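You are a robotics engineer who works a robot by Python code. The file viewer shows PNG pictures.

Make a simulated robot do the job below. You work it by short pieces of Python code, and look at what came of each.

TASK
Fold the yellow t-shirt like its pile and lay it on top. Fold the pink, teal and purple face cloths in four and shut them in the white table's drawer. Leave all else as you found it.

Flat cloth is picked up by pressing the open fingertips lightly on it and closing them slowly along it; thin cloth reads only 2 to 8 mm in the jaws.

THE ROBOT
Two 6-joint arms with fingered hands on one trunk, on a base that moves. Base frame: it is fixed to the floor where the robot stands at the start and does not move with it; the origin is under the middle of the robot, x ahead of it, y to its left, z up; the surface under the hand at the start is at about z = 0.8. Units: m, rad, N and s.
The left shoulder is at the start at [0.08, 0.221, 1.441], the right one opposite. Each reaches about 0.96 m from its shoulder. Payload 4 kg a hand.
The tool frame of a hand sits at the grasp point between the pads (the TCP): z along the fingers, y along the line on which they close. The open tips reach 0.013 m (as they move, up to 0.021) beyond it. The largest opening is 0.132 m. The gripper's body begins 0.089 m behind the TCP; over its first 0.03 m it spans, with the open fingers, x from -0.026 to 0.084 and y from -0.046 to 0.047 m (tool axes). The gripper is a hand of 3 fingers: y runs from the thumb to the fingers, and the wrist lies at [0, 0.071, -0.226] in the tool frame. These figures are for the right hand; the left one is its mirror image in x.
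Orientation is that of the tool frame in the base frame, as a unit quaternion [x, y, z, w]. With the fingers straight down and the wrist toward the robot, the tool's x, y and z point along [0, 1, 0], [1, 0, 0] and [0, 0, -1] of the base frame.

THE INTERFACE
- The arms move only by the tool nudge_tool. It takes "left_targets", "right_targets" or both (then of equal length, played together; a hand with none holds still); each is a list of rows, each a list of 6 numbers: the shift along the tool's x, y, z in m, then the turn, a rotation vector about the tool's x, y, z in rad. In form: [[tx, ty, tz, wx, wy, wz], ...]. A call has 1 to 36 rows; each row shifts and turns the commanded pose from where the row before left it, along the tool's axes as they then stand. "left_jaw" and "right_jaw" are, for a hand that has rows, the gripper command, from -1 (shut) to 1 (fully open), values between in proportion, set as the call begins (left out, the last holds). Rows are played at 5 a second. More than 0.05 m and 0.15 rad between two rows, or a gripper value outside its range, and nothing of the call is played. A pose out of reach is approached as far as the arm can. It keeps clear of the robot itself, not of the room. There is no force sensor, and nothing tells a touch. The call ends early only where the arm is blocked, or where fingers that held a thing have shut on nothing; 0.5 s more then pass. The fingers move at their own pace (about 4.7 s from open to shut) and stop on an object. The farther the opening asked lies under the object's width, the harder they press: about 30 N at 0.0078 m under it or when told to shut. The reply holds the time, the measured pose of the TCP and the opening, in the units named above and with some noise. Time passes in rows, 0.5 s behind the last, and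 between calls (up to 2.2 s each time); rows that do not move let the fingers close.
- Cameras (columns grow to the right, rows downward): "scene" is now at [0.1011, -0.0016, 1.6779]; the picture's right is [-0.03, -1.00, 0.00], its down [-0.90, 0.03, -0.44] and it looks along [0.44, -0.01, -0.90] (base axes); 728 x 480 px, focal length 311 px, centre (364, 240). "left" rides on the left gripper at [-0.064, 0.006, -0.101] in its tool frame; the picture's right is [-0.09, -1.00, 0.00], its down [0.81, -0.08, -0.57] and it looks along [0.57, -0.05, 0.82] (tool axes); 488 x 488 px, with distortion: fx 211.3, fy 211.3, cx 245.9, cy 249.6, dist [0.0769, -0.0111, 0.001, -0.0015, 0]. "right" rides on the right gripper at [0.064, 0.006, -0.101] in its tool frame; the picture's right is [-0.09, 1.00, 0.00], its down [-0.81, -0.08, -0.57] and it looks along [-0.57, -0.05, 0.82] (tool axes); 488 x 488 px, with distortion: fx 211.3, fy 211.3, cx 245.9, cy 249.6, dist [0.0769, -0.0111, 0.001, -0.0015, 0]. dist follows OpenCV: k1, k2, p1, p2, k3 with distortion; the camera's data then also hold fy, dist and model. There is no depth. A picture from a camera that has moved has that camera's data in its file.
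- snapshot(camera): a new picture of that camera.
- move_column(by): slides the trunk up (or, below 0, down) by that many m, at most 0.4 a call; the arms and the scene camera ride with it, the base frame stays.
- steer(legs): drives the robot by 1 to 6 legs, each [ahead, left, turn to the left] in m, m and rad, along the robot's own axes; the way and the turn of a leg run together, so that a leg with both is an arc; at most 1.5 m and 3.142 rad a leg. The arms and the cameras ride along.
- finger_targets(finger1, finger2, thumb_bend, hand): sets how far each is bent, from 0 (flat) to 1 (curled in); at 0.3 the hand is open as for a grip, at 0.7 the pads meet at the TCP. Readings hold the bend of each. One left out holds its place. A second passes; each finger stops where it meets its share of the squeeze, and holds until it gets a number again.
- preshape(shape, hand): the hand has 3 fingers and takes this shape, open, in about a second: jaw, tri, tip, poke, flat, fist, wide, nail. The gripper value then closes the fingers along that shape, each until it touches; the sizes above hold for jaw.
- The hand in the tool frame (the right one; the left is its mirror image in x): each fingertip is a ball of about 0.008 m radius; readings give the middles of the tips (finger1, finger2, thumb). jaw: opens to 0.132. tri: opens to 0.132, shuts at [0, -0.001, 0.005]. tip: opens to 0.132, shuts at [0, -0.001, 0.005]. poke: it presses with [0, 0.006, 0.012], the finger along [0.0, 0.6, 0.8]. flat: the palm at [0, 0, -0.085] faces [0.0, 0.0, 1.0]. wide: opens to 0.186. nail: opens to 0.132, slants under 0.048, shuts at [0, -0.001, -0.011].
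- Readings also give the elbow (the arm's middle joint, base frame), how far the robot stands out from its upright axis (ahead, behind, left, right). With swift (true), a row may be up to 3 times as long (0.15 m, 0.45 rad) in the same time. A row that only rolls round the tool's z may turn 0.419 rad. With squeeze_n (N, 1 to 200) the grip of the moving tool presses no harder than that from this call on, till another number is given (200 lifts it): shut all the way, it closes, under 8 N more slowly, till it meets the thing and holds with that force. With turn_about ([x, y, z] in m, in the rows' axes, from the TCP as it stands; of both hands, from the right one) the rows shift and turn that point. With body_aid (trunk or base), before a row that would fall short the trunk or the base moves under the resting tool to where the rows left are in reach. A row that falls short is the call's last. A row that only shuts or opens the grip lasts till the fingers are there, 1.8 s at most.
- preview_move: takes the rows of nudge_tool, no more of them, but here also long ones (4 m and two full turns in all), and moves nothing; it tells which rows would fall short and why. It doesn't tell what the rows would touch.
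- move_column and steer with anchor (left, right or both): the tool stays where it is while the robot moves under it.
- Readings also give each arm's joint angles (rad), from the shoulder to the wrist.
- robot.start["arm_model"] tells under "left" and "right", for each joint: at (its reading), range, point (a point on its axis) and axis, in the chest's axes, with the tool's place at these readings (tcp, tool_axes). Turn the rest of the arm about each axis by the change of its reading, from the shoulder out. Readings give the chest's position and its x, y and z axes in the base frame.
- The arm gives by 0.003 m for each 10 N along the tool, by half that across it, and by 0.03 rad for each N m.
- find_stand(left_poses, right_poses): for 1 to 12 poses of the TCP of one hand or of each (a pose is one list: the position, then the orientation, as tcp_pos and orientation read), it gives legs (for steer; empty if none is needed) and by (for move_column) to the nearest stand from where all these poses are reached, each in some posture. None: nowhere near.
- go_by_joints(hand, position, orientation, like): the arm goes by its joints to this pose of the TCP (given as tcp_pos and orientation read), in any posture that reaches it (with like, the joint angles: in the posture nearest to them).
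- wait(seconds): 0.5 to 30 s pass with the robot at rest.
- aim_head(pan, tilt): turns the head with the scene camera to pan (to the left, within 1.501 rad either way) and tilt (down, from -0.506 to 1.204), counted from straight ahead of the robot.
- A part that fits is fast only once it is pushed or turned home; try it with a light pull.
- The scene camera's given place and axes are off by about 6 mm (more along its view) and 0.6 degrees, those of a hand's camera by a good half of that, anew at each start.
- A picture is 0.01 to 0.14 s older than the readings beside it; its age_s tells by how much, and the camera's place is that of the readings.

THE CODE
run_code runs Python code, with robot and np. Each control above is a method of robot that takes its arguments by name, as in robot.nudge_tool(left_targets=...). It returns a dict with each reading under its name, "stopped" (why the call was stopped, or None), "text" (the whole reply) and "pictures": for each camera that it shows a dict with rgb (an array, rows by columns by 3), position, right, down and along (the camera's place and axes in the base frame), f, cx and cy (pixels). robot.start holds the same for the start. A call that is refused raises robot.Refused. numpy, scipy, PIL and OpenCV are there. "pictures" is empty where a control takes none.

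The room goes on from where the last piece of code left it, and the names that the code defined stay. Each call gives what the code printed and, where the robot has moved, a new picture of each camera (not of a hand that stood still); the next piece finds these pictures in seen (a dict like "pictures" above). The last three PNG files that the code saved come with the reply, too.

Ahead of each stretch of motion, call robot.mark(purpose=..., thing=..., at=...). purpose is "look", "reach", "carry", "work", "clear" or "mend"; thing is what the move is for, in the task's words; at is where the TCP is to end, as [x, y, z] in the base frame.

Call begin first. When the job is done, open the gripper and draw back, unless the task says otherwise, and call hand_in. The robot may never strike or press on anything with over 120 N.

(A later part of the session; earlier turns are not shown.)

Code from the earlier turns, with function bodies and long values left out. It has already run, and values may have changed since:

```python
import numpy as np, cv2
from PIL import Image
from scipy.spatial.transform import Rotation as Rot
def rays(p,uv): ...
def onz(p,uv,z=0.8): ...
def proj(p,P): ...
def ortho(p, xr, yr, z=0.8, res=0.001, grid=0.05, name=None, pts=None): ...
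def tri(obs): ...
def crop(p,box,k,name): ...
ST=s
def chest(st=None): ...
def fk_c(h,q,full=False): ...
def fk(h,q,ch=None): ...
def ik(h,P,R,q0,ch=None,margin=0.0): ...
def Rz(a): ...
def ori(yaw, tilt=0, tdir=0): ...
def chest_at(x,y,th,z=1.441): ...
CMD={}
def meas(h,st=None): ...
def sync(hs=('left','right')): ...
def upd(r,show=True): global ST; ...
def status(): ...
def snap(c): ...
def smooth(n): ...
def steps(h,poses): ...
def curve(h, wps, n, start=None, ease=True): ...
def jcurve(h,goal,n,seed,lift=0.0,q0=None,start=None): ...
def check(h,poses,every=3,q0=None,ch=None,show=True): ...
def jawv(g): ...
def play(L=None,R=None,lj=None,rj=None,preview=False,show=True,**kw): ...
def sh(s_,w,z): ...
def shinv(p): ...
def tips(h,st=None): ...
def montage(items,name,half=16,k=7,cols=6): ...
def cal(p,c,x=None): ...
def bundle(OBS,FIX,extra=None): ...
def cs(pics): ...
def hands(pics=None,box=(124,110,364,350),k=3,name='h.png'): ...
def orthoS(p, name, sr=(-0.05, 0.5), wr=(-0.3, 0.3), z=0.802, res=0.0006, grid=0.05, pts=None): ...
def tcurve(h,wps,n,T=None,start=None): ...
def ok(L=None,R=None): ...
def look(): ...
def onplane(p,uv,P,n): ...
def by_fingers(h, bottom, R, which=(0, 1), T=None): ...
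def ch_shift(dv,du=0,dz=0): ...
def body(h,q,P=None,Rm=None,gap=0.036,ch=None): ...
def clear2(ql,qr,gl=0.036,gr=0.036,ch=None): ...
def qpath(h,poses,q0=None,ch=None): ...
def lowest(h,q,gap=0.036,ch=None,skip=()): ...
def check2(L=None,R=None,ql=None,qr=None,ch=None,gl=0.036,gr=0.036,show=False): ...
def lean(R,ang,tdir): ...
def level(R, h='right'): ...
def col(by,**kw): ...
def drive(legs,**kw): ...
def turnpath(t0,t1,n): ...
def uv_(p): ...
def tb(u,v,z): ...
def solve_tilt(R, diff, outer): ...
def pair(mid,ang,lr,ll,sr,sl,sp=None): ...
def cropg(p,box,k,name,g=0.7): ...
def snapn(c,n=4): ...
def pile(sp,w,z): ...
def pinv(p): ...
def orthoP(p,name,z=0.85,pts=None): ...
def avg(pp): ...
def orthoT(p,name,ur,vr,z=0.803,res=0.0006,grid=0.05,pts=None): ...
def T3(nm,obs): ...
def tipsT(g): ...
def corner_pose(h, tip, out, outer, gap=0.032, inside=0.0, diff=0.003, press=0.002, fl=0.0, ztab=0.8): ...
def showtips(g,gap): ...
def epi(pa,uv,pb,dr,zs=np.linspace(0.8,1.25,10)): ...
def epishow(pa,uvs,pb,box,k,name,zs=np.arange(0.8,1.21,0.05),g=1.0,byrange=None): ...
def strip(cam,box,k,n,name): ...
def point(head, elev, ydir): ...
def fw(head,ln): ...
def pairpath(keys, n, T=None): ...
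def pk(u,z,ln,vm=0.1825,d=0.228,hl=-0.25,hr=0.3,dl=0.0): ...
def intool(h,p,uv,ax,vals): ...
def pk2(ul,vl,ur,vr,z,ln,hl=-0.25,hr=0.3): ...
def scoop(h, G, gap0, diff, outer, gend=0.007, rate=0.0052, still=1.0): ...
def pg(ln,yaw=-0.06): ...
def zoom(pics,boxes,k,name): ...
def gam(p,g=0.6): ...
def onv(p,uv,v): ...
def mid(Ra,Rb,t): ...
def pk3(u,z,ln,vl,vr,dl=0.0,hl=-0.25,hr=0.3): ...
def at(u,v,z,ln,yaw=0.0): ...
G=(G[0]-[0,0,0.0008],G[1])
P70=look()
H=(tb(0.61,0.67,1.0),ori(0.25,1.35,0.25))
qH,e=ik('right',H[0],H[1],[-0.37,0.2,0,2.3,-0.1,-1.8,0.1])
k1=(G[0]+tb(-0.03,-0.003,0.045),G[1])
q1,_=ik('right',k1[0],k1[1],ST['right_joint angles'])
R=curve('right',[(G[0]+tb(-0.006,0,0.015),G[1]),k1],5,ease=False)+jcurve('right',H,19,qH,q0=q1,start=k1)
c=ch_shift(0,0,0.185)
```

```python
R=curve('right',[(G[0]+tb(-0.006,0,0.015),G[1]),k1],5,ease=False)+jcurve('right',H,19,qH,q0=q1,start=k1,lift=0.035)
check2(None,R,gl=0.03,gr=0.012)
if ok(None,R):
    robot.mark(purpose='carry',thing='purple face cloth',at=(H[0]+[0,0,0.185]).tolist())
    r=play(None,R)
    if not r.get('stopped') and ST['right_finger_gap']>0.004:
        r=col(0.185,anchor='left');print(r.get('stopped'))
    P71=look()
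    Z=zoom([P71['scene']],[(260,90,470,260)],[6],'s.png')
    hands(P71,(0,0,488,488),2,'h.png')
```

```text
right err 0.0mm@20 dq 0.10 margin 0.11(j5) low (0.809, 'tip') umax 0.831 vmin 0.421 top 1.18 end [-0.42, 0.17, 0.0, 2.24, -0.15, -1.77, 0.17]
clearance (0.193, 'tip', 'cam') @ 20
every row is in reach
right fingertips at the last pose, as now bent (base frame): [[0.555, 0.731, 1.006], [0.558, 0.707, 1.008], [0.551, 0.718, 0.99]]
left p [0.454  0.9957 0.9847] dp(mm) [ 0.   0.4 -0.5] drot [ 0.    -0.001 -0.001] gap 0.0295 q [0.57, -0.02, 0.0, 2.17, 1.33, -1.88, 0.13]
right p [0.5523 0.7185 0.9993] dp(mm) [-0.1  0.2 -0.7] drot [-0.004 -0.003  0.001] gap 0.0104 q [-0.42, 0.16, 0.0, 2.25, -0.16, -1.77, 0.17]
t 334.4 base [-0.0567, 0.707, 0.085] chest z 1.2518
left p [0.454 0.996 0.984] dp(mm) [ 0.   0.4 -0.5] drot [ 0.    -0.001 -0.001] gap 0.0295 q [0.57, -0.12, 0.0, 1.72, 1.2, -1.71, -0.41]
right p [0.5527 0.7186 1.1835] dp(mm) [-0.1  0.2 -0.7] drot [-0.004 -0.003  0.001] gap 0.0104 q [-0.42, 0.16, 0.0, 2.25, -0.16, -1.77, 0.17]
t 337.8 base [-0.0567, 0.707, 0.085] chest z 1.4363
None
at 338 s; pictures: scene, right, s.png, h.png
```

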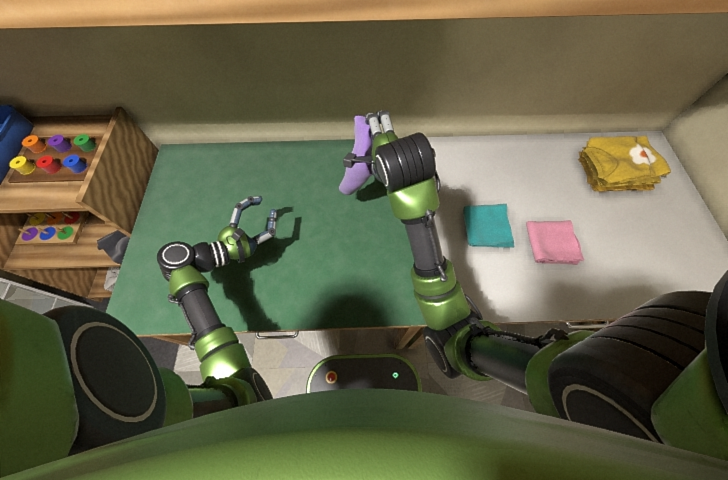

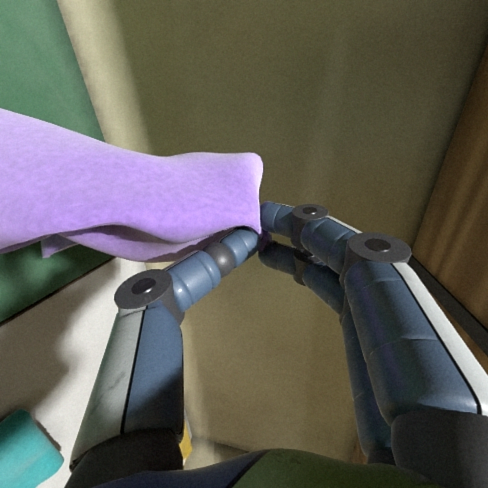

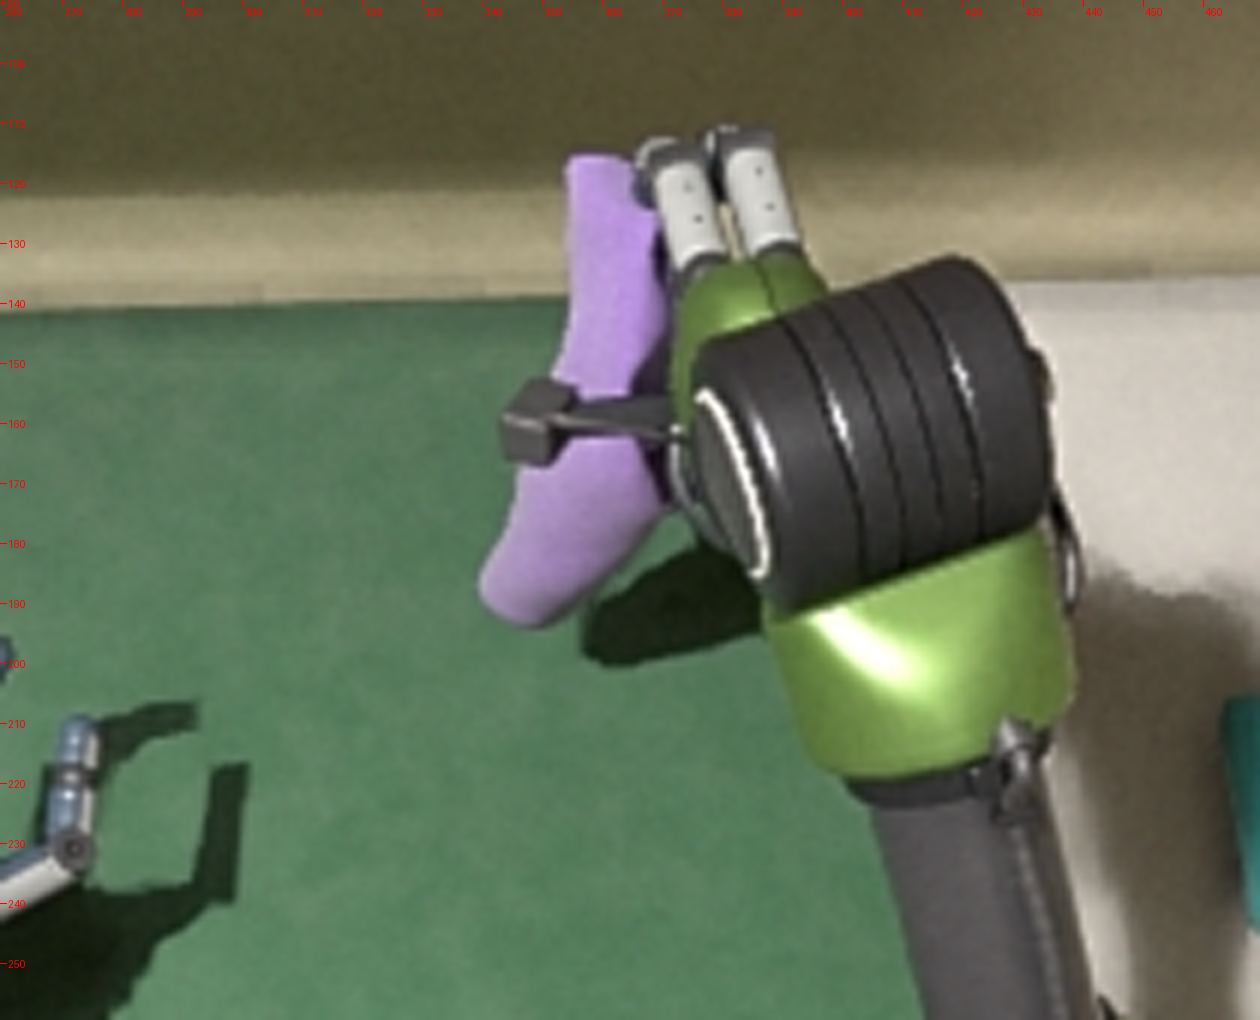

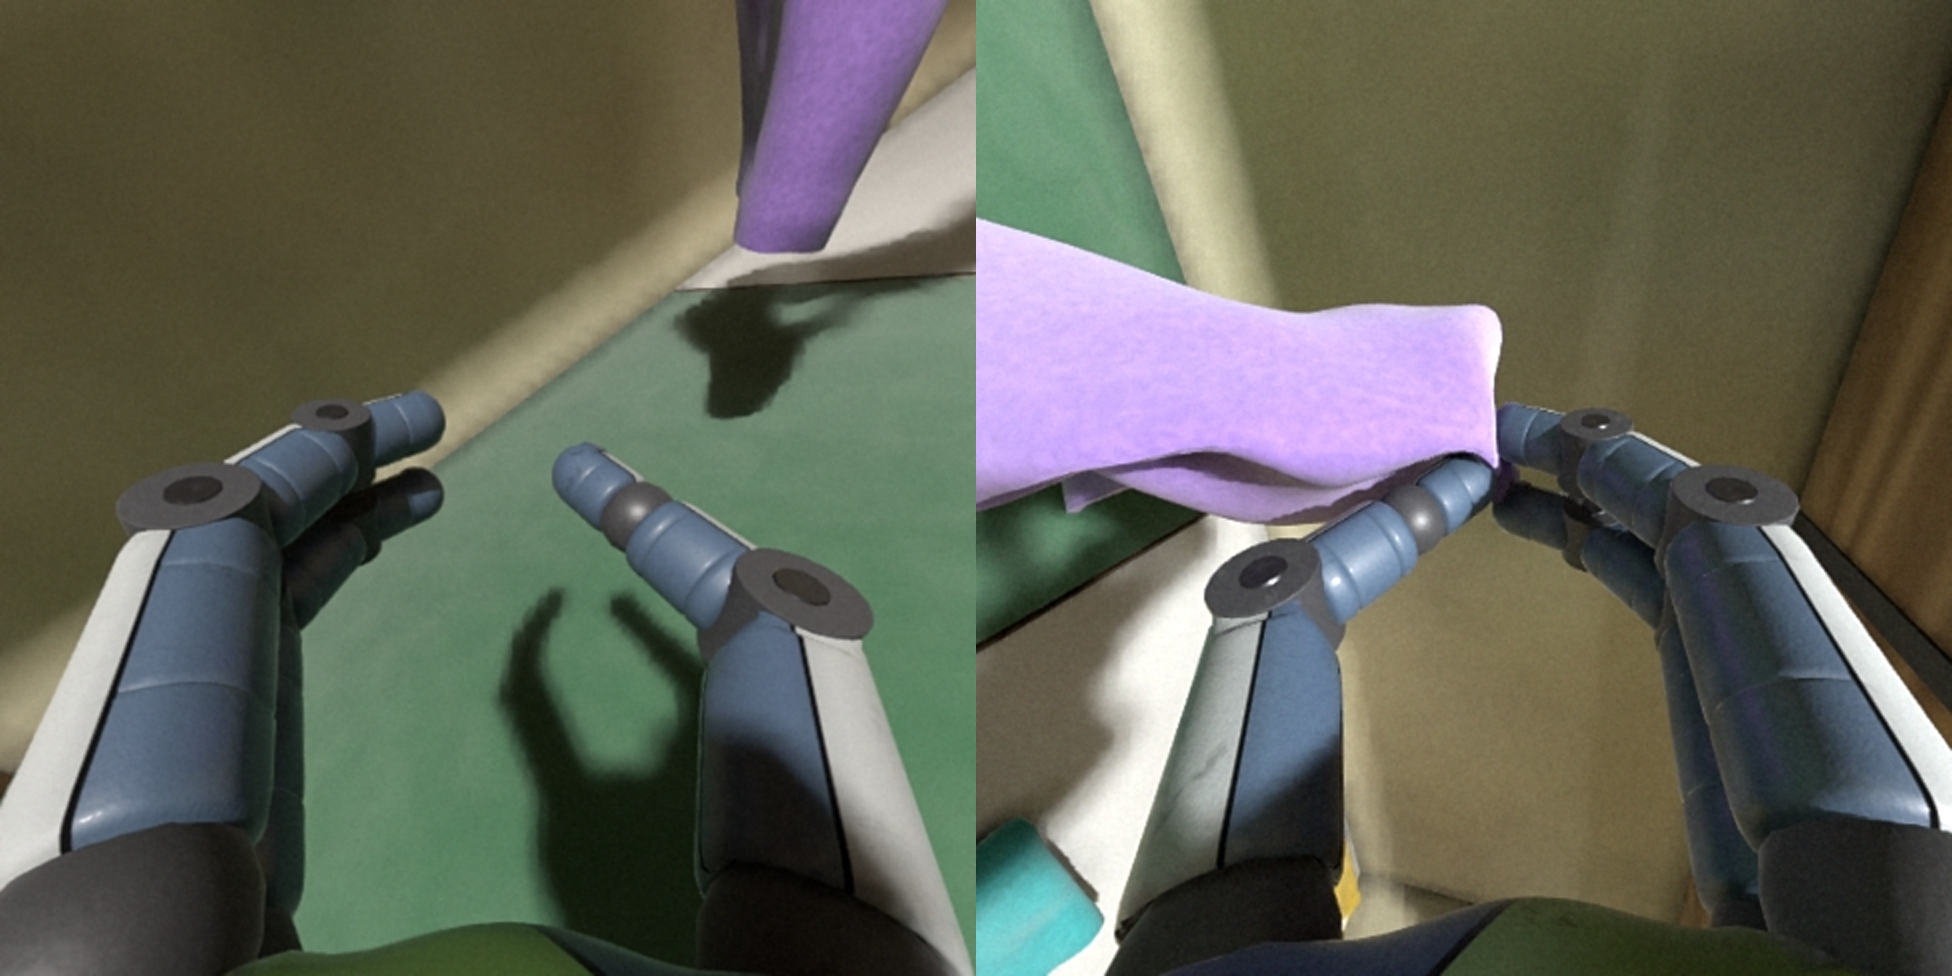

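```python
P72=look()
Z=zoom([gam(P72['scene'],0.8),gam(P72['left'],0.7)],[(325,100,405,210),(340,0,488,220)],[8,4],'s.png')
cropg(P72['right'],(0,90,330,330),5,'h.png',1.5)
Xb=T3('bottom',[(P72['scene'],(347,193)),(P72['left'],(392,125))])
for c in ('scene','left','right'): print(c,uv_(P72[c]['position']))
```

```text
bottom [0.607 0.742 0.943] [[-0.4, -1.1], [3.3, 1.0]]
scene [0.097 0.709 1.678]
left [0.44  0.98  1.046]
right [0.504 0.717 1.207]
at 341 s; pictures: s.png, h.png
```

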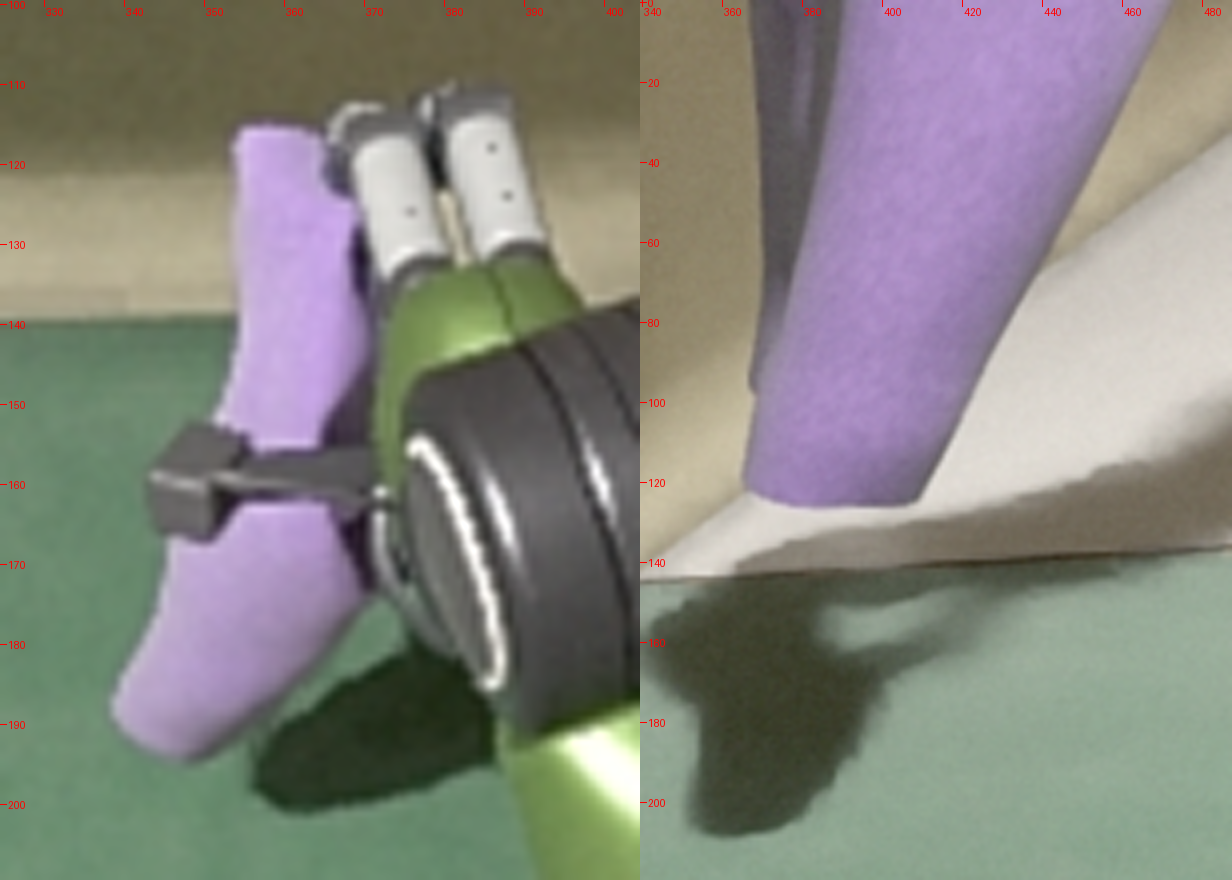

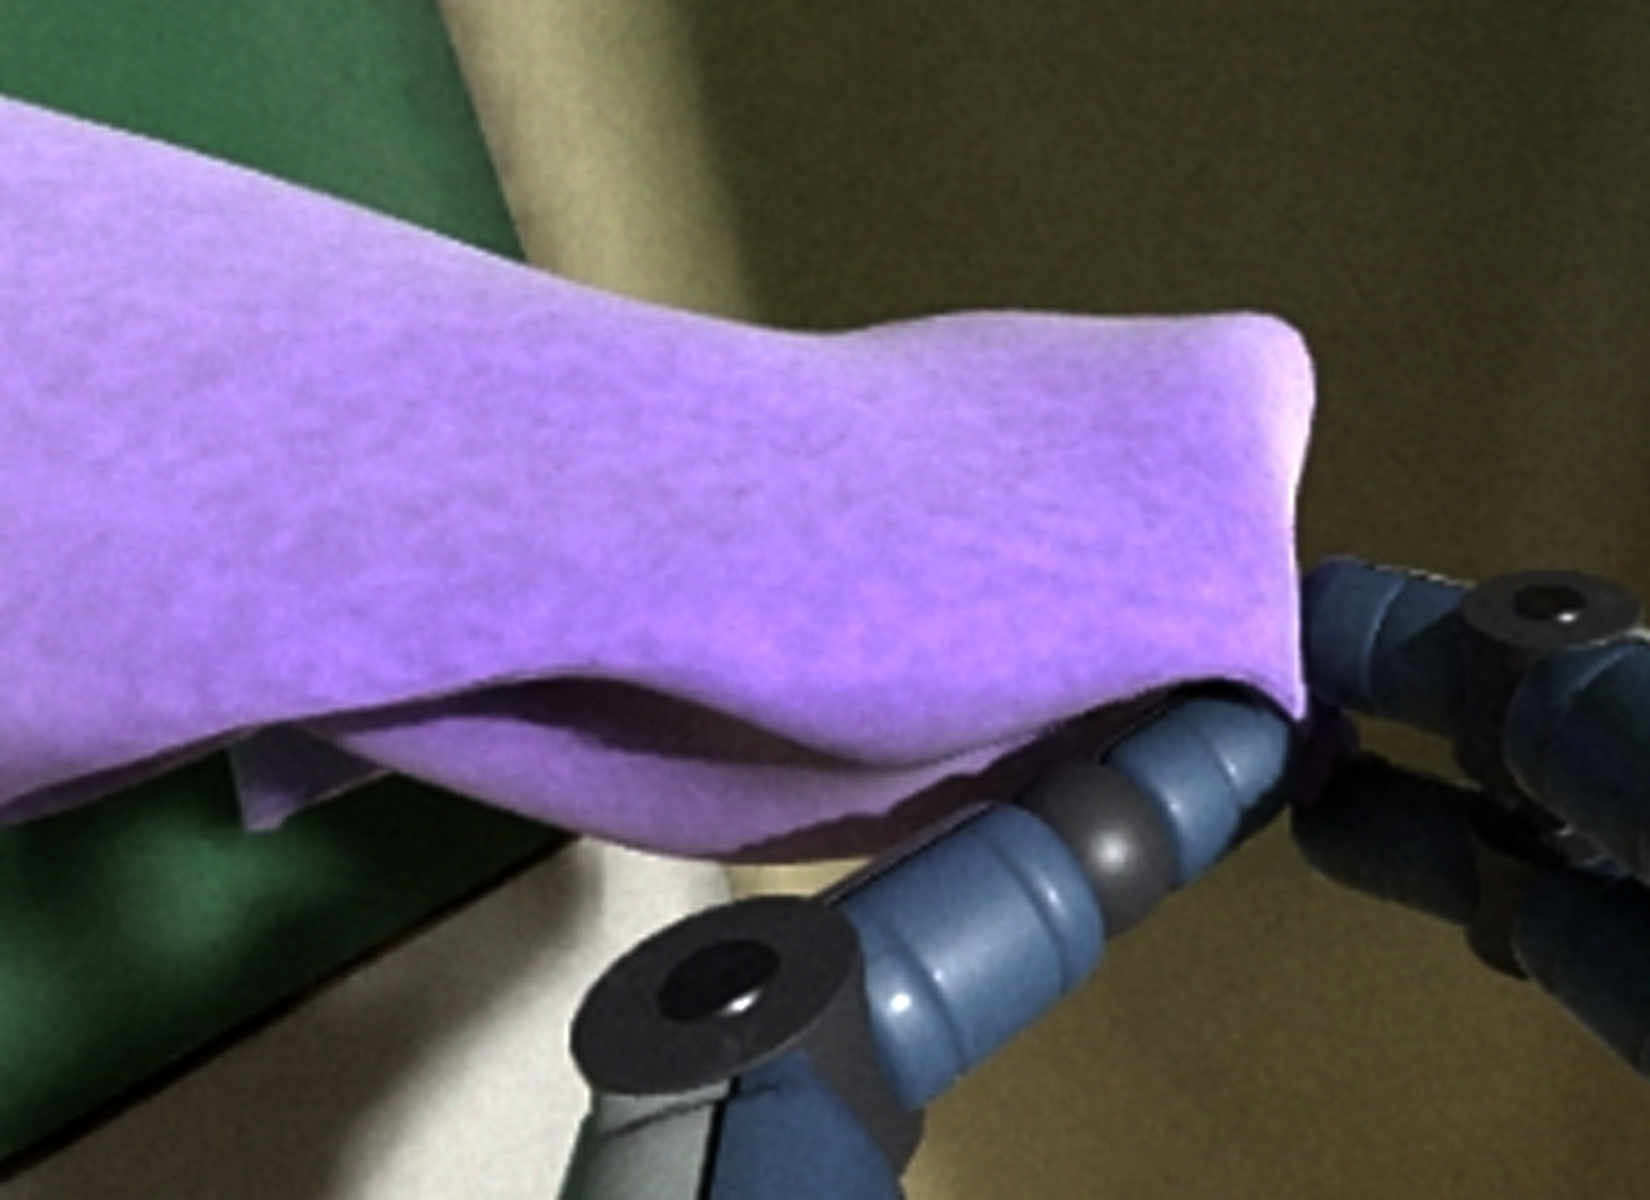

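```python
sync(('left',))
WL=(tb(0.53,0.89,0.955),point(-0.8,0.05,[1,0.5,0]))
q,e=ik('left',*WL,ST['left_joint angles']);print(np.round(q,2),e)
L=curve('left',[WL],8);check2(L,None,gl=0.03,gr=0.012)
if ok(L):
    robot.mark(purpose='reach',thing='purple face cloth',at=WL[0].tolist())
    r=play(L,None)
    P73=look()
    Z=zoom([gam(P73['scene'],0.8),gam(P73['left'],0.7)],[(325,100,405,210),(230,0,450,220)],[8,4],'s.png')
```

```text
[ 0.46  0.06  0.    1.26  1.52 -1.95 -0.27] 2.3903176571162855e-10
left err 0.0mm@7 dq 0.08 margin 0.05(j5) low (0.885, 'wrist') umax 0.560 vmin 0.862 top 0.00 end [0.46, 0.06, 0.0, 1.26, 1.52, -1.95, -0.27]
clearance (0.271, 'tip', 'finger') @ 7
every row is in reach
left fingertips at the last pose, as now bent (base frame): [[0.474, 0.944, 0.967], [0.474, 0.944, 0.943], [0.442, 0.91, 0.956]]
left p [0.4548 0.931  0.956 ] dp(mm) [0.4 0.1 1. ] drot [-0.002 -0.004 -0.001] gap 0.0295 q [0.46, 0.05, 0.0, 1.28, 1.52, -1.96, -0.27]
right p [0.5528 0.7187 1.184 ] dp(mm) [ 0.   0.3 -0.2] drot [-0.004 -0.003  0.001] gap 0.0104 q [-0.42, 0.16, 0.0, 2.25, -0.16, -1.77, 0.17]
t 342.5 base [-0.0567, 0.707, 0.085] chest z 1.4363
at 342 s; pictures: scene, left, s.png
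```

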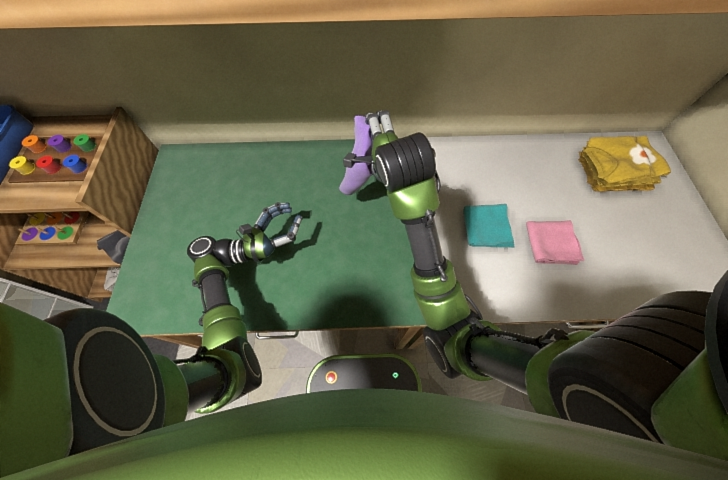

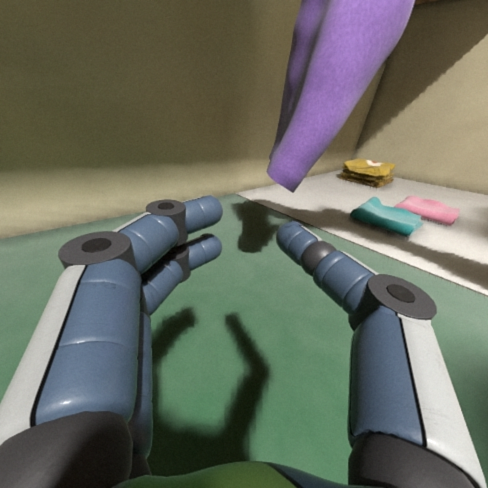

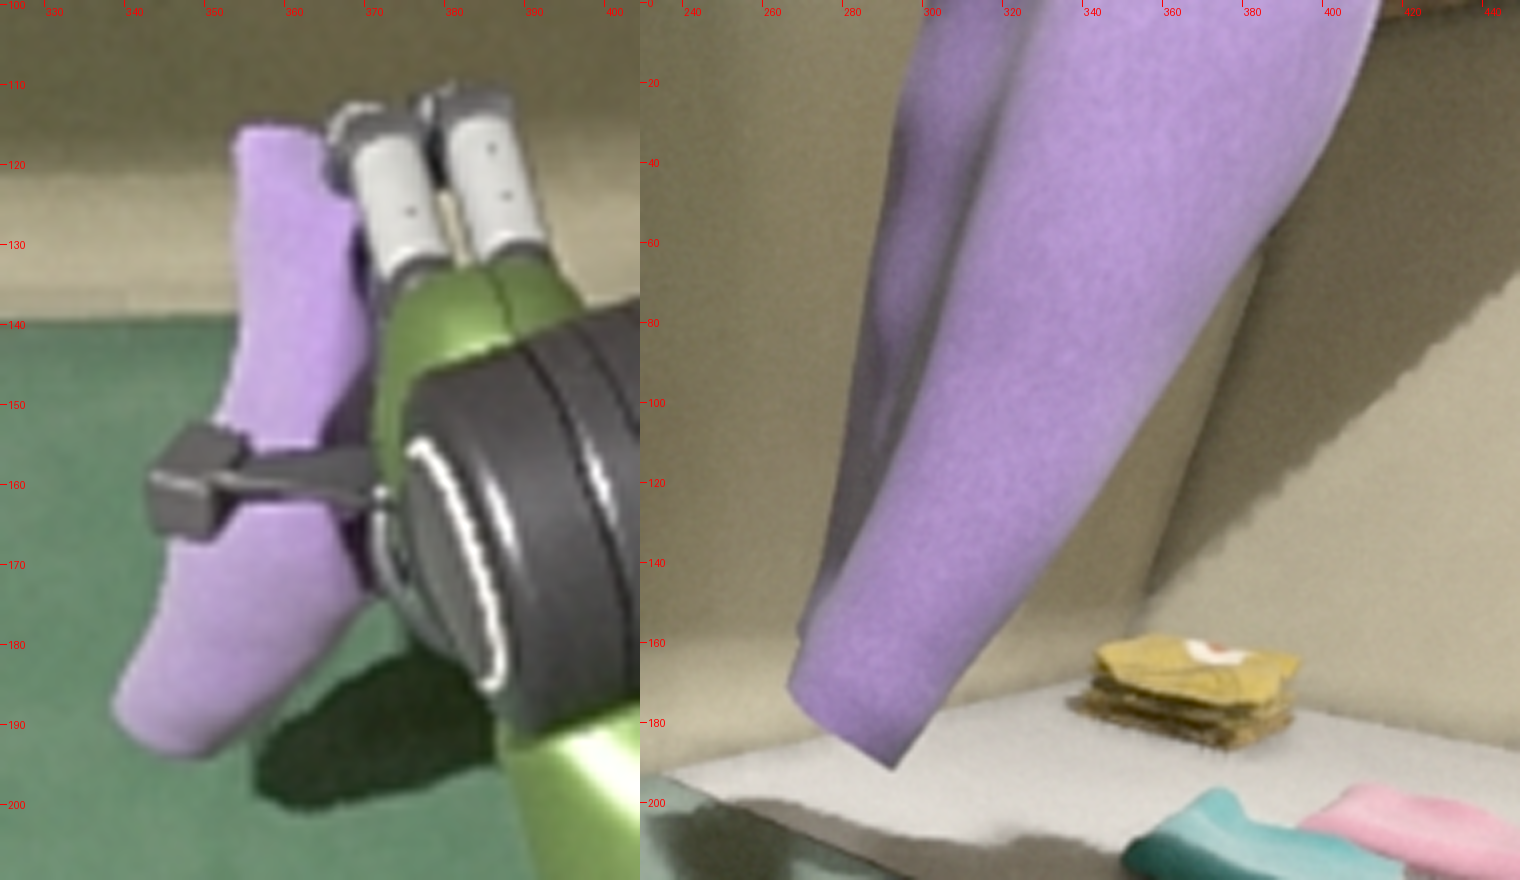

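```python
Xb=T3('bottom corner',[(P73['left'],(292.5,191.5)),(P72['left'],(409,124))])
Xb2=T3('bottom corner',[(P73['left'],(292.5,191.5)),(P73['scene'],(347,193))])
pinch=meas('right')[0]
d=rays(P72['right'],[(50,255)])[0];o=np.array(P72['right']['position'])
print([(uv_(o+d*t).tolist(),round(float(np.linalg.norm(o+d*t-pinch)),3),np.round(proj(P73['left'],o+d*t)[0]).tolist()) for t in (0.15,0.2,0.25,0.3,0.35)])
for hd,u,v in ((0.9,0.62,0.70),(1.1,0.62,0.70),(1.3,0.62,0.72),(1.5,0.60,0.74),(1.3,0.56,0.74)):
    q,e=ik('right',tb(u,v,1.19),fw(hd,1.35),ST['right_joint angles']);print(hd,u,v,np.round(q,2),round(e,4))
```

```text
bottom corner [0.606 0.724 0.936] [[0.5, 0.5], [-1.0, -0.2]]
bottom corner [0.601 0.74  0.942] [[-1.4, -1.5], [0.3, 0.9]]
[([0.578, 0.671, 1.084], 0.105, [386.0, 35.0]), ([0.603, 0.655, 1.044], 0.141, [349.0, 92.0]), ([0.628, 0.64, 1.003], 0.184, [325.0, 131.0]), ([0.652, 0.624, 0.962], 0.23, [307.0, 159.0]), ([0.677, 0.609, 0.922], 0.277, [294.0, 180.0])]
0.9 0.62 0.7 [-0.12  0.3   0.    2.06  0.46 -1.84 -0.54] 0.0
1.1 0.62 0.7 [-0.06  0.37  0.    1.95  0.59 -1.9  -0.73] 0.0
1.3 0.62 0.72 [-0.07  0.46  0.    1.81  0.66 -1.94 -0.89] 0.0
1.5 0.6 0.74 [-0.09  0.5   0.    1.73  0.72 -2.   -1.02] 0.0
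1.3 0.56 0.74 [-0.12  0.33  0.    2.02  0.66 -1.98 -0.8 ] 0.0
at 342 s; pictures: none, as the robot has not moved
```

```python
sync(('right',))
k=(tb(0.62,0.70,1.195),fw(1.3,1.35))
R=curve('right',[k],11);check2(None,R,gl=0.03,gr=0.012)
if ok(None,R):
    robot.mark(purpose='look',thing='purple face cloth',at=k[0].tolist())
    r=play(None,R)
    P74=look()
    Z=zoom([gam(P74['scene'],0.8),gam(P74['left'],0.7)],[(325,90,405,210),(230,0,450,240)],[8,4],'s.png')
```

```text
right err 0.0mm@8 dq 0.14 margin 0.04(j5) low (1.014, 'fore') umax 0.642 vmin 0.421 top 1.37 end [-0.02, 0.46, 0.0, 1.82, 0.68, -1.97, -0.9]
clearance (0.269, 'tip', 'finger') @ 0
every row is in reach
right fingertips at the last pose, as now bent (base frame): [[0.549, 0.757, 1.202], [0.571, 0.749, 1.203], [0.559, 0.747, 1.189]]
left p [0.4548 0.9308 0.956 ] dp(mm) [ 0.4 -0.1  1. ] drot [ 0.    -0.003 -0.003] gap 0.0295 q [0.46, 0.05, 0.0, 1.28, 1.52, -1.96, -0.27]
right p [0.5595 0.7486 1.1952] dp(mm) [-0.3 -0.4  0.2] drot [0.003 0.005 0.002] gap 0.0104 q [-0.02, 0.46, 0.0, 1.84, 0.69, -1.98, -0.89]
t 345.0 base [-0.0567, 0.707, 0.085] chest z 1.4363
at 345 s; pictures: scene, right, s.png
```

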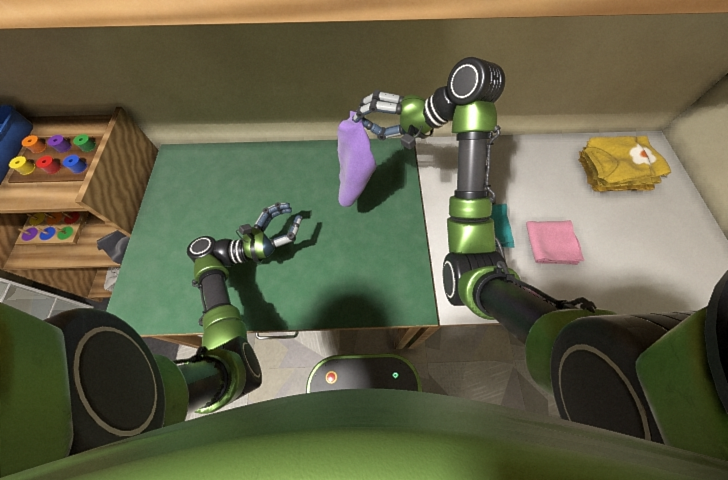

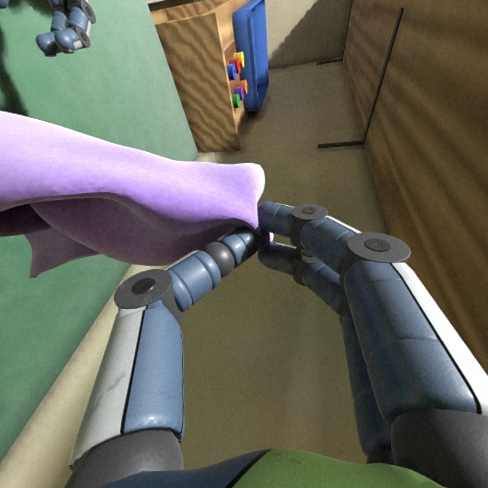

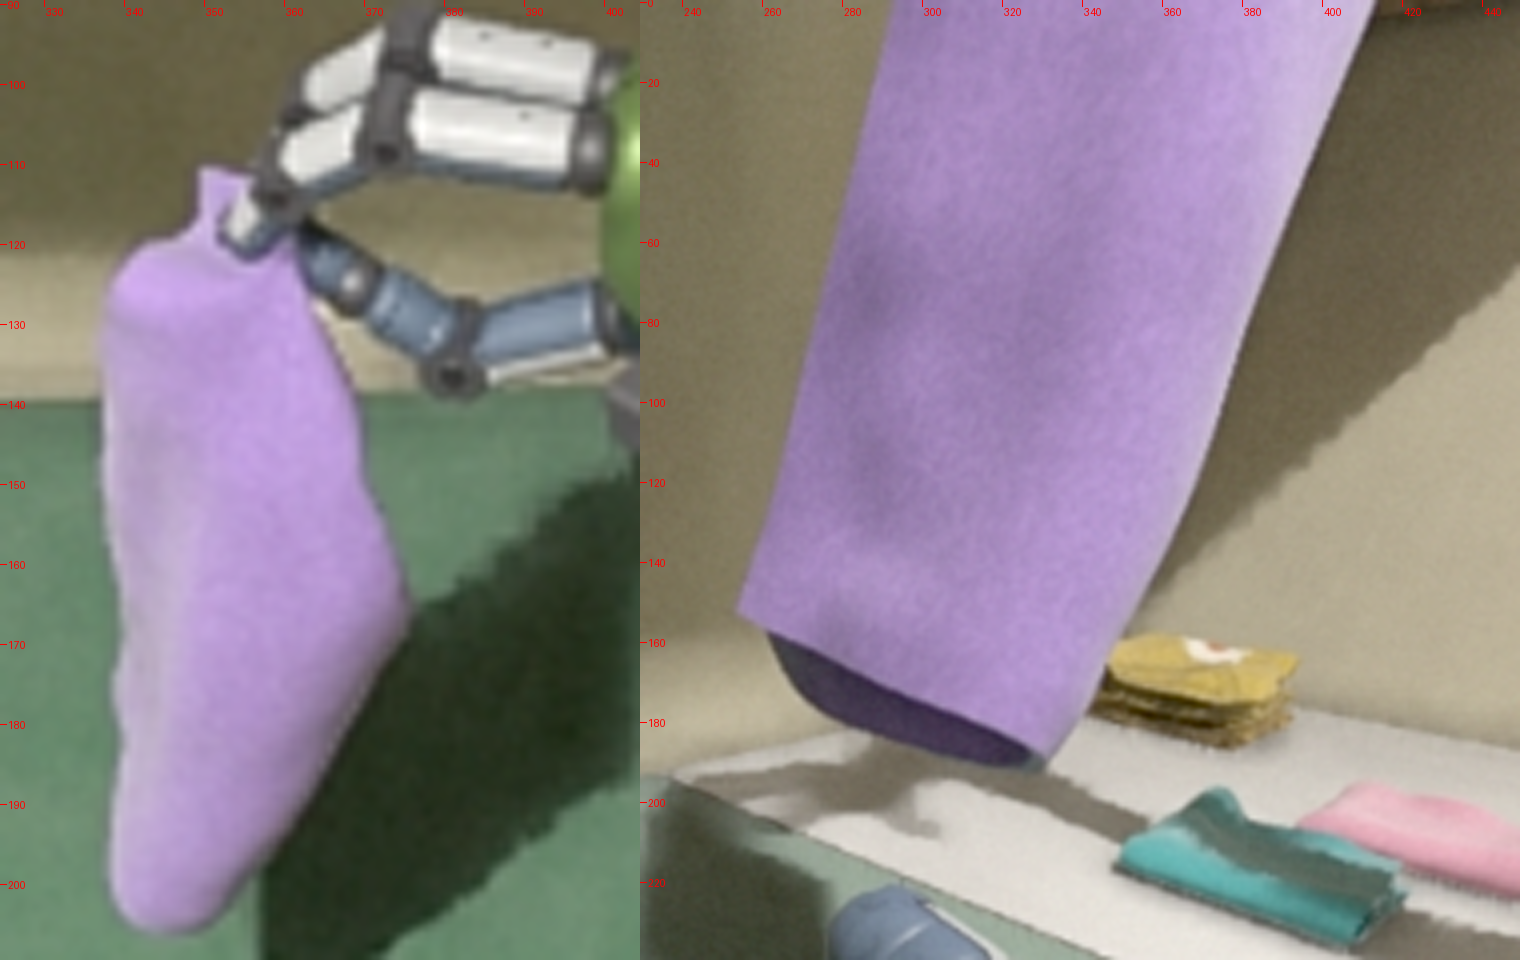

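```python
P75=look()
Z=zoom([gam(P75['scene'],0.8),gam(P75['left'],0.7)],[(325,90,405,210),(230,0,450,240)],[8,4],'s.png')
def rolled(h,ln,ro):
    R_=fw(h,ln)
    for s in (1,-1):
        Rr=R_@Rot.from_rotvec([0,0,s*0.3]).as_matrix()
        if Rr[2,0]<0: return R_@Rot.from_rotvec([0,0,s*ro]).as_matrix()
for h,ln,ro,u,v in ((1.3,1.35,1.0,0.62,0.70),(1.3,1.35,1.6,0.62,0.70),(1.3,1.35,2.1,0.62,0.70),(1.2,1.45,2.1,0.62,0.70),(1.0,1.45,2.4,0.62,0.70),(0.8,1.45,2.6,0.62,0.68)):
    q=np.array(ST['right_joint angles'])
    for t in np.linspace(0.1,1,10): q,e=ik('right',tb(u,v,1.2),rolled(1.3+(h-1.3)*t,1.35+(ln-1.35)*t,ro*t),q)
    print(h,ln,ro,np.round(q,2),round(e,4))
```

```text
1.3 1.35 1.0 [-0.05  0.29  0.    2.    0.5  -1.36 -1.69] 0.0
1.3 1.35 1.6 [-0.04  0.2   0.    1.99  0.7  -0.94 -2.29] 0.0
1.3 1.35 2.1 [-0.02  0.18  0.    1.94  1.13 -0.75 -3.  ] 0.0077
1.2 1.45 2.1 [-0.05  0.11  0.    1.96  1.14 -0.57 -3.  ] 0.0094
1.0 1.45 2.4 [-0.18  0.03  0.    2.08  0.81 -0.33 -3.  ] 0.0399
0.8 1.45 2.6 [-0.24 -0.04  0.    2.11  0.54 -0.11 -3.  ] 0.0415
at 345 s; pictures: s.png
```

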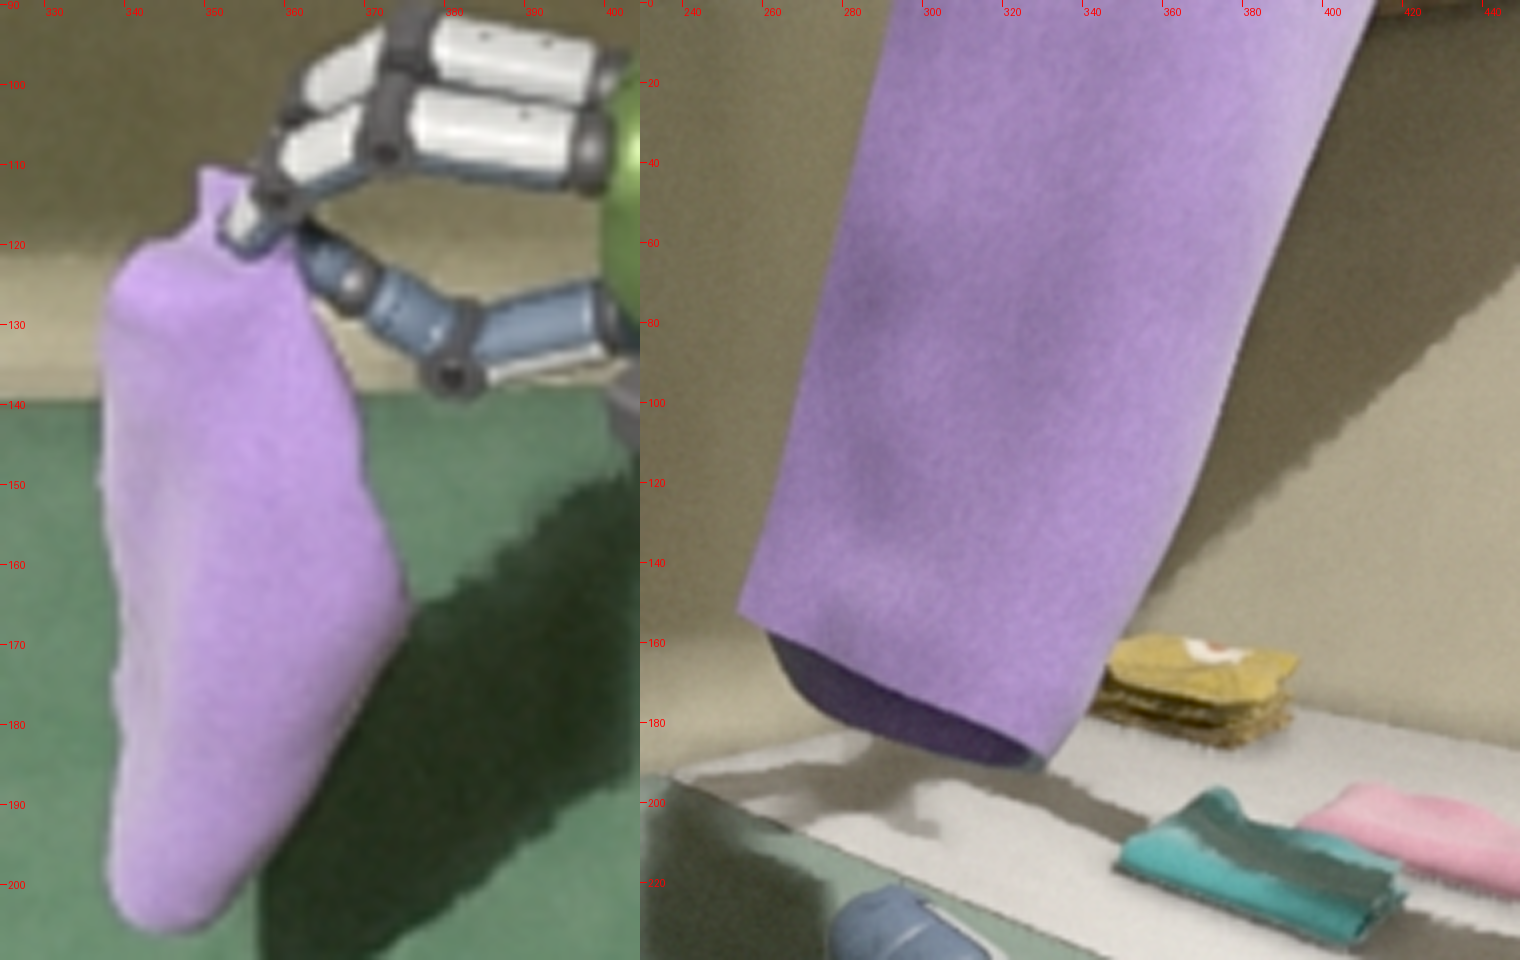

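```python
k=(tb(0.62,0.70,1.215),rolled(1.5,1.38,1.65))
R=curve('right',[k],15);check2(None,R,gl=0.03,gr=0.012)
if ok(None,R):
    robot.mark(purpose='work',thing='purple face cloth',at=k[0].tolist())
    r=play(None,R)
    P76=look()
    Z=zoom([gam(P76['scene'],0.8),gam(P76['left'],0.7)],[(315,90,405,220),(230,0,450,260)],[8,4],'s.png')
```

```text
right err 0.0mm@6 dq 0.16 margin 0.05(j5) low (1.031, 'fore') umax 0.671 vmin 0.421 top 1.37 end [0.02, 0.31, 0.0, 1.86, 1.0, -1.04, -2.53]
clearance (0.283, 'tip', 'tip') @ 0
every row is in reach
right fingertips at the last pose, as now bent (base frame): [[0.552, 0.75, 1.202], [0.55, 0.751, 1.227], [0.566, 0.748, 1.216]]
left p [0.4549 0.9308 0.956 ] dp(mm) [ 0.5 -0.1  1. ] drot [ 0.    -0.003 -0.003] gap 0.0295 q [0.46, 0.05, 0.0, 1.28, 1.52, -1.96, -0.27]
right p [0.5597 0.7483 1.2154] dp(mm) [-0.1 -0.7  0.4] drot [0.004 0.006 0.002] gap 0.0104 q [0.02, 0.3, 0.0, 1.88, 1.01, -1.04, -2.52]
t 348.5 base [-0.0567, 0.707, 0.085] chest z 1.4363
at 349 s; pictures: scene, right, s.png
```

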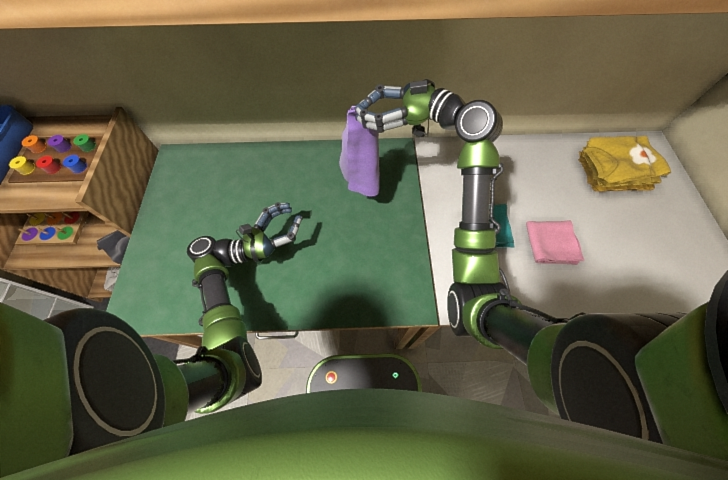

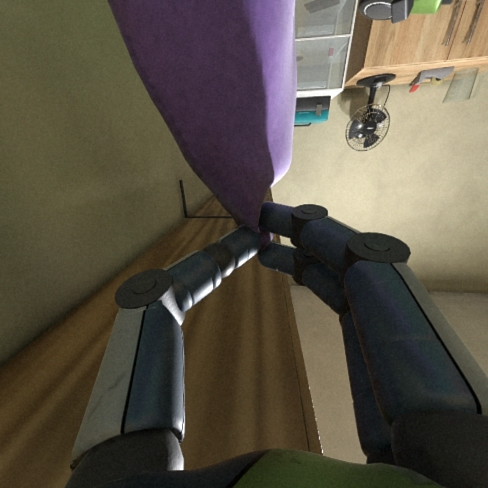

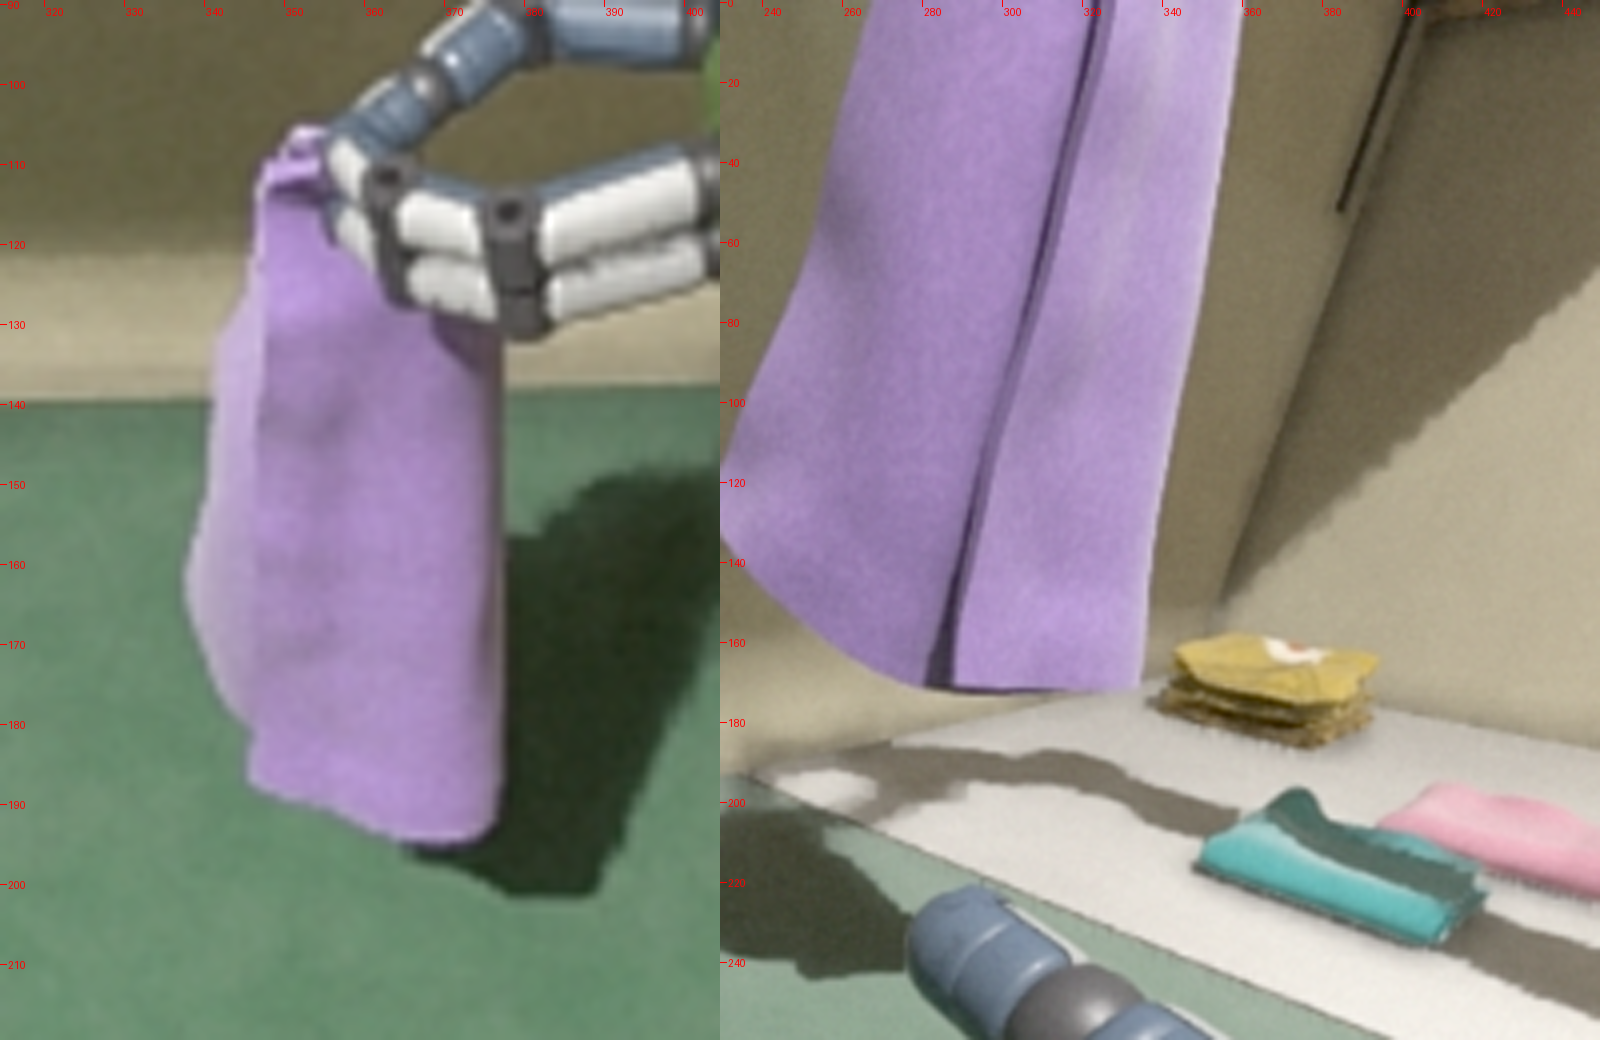

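```python
P77=look()
Z=zoom([gam(P77['scene'],0.8),gam(P77['left'],0.7)],[(330,150,390,205),(210,90,350,190)],[14,7],'s.png')
Xc=T3('B',[(P77['scene'],(345.2,187)),(P77['left'],(288,171))])
ims=[]
for c in ('scene','left'):
    orthoT(gam(P77[c],0.8),'o.png',(0.55,0.75),(0.62,0.80),z=Xc[2],res=0.00025,grid=0.02);ims.append(np.array(Image.open('o.png').convert('RGB')))
Image.fromarray(np.hstack(ims)).save('o.png')
```

```text
B [0.608 0.744 0.963] [[0.1, 0.3], [-0.5, -0.6]]
at 351 s; pictures: s.png, o.png
```

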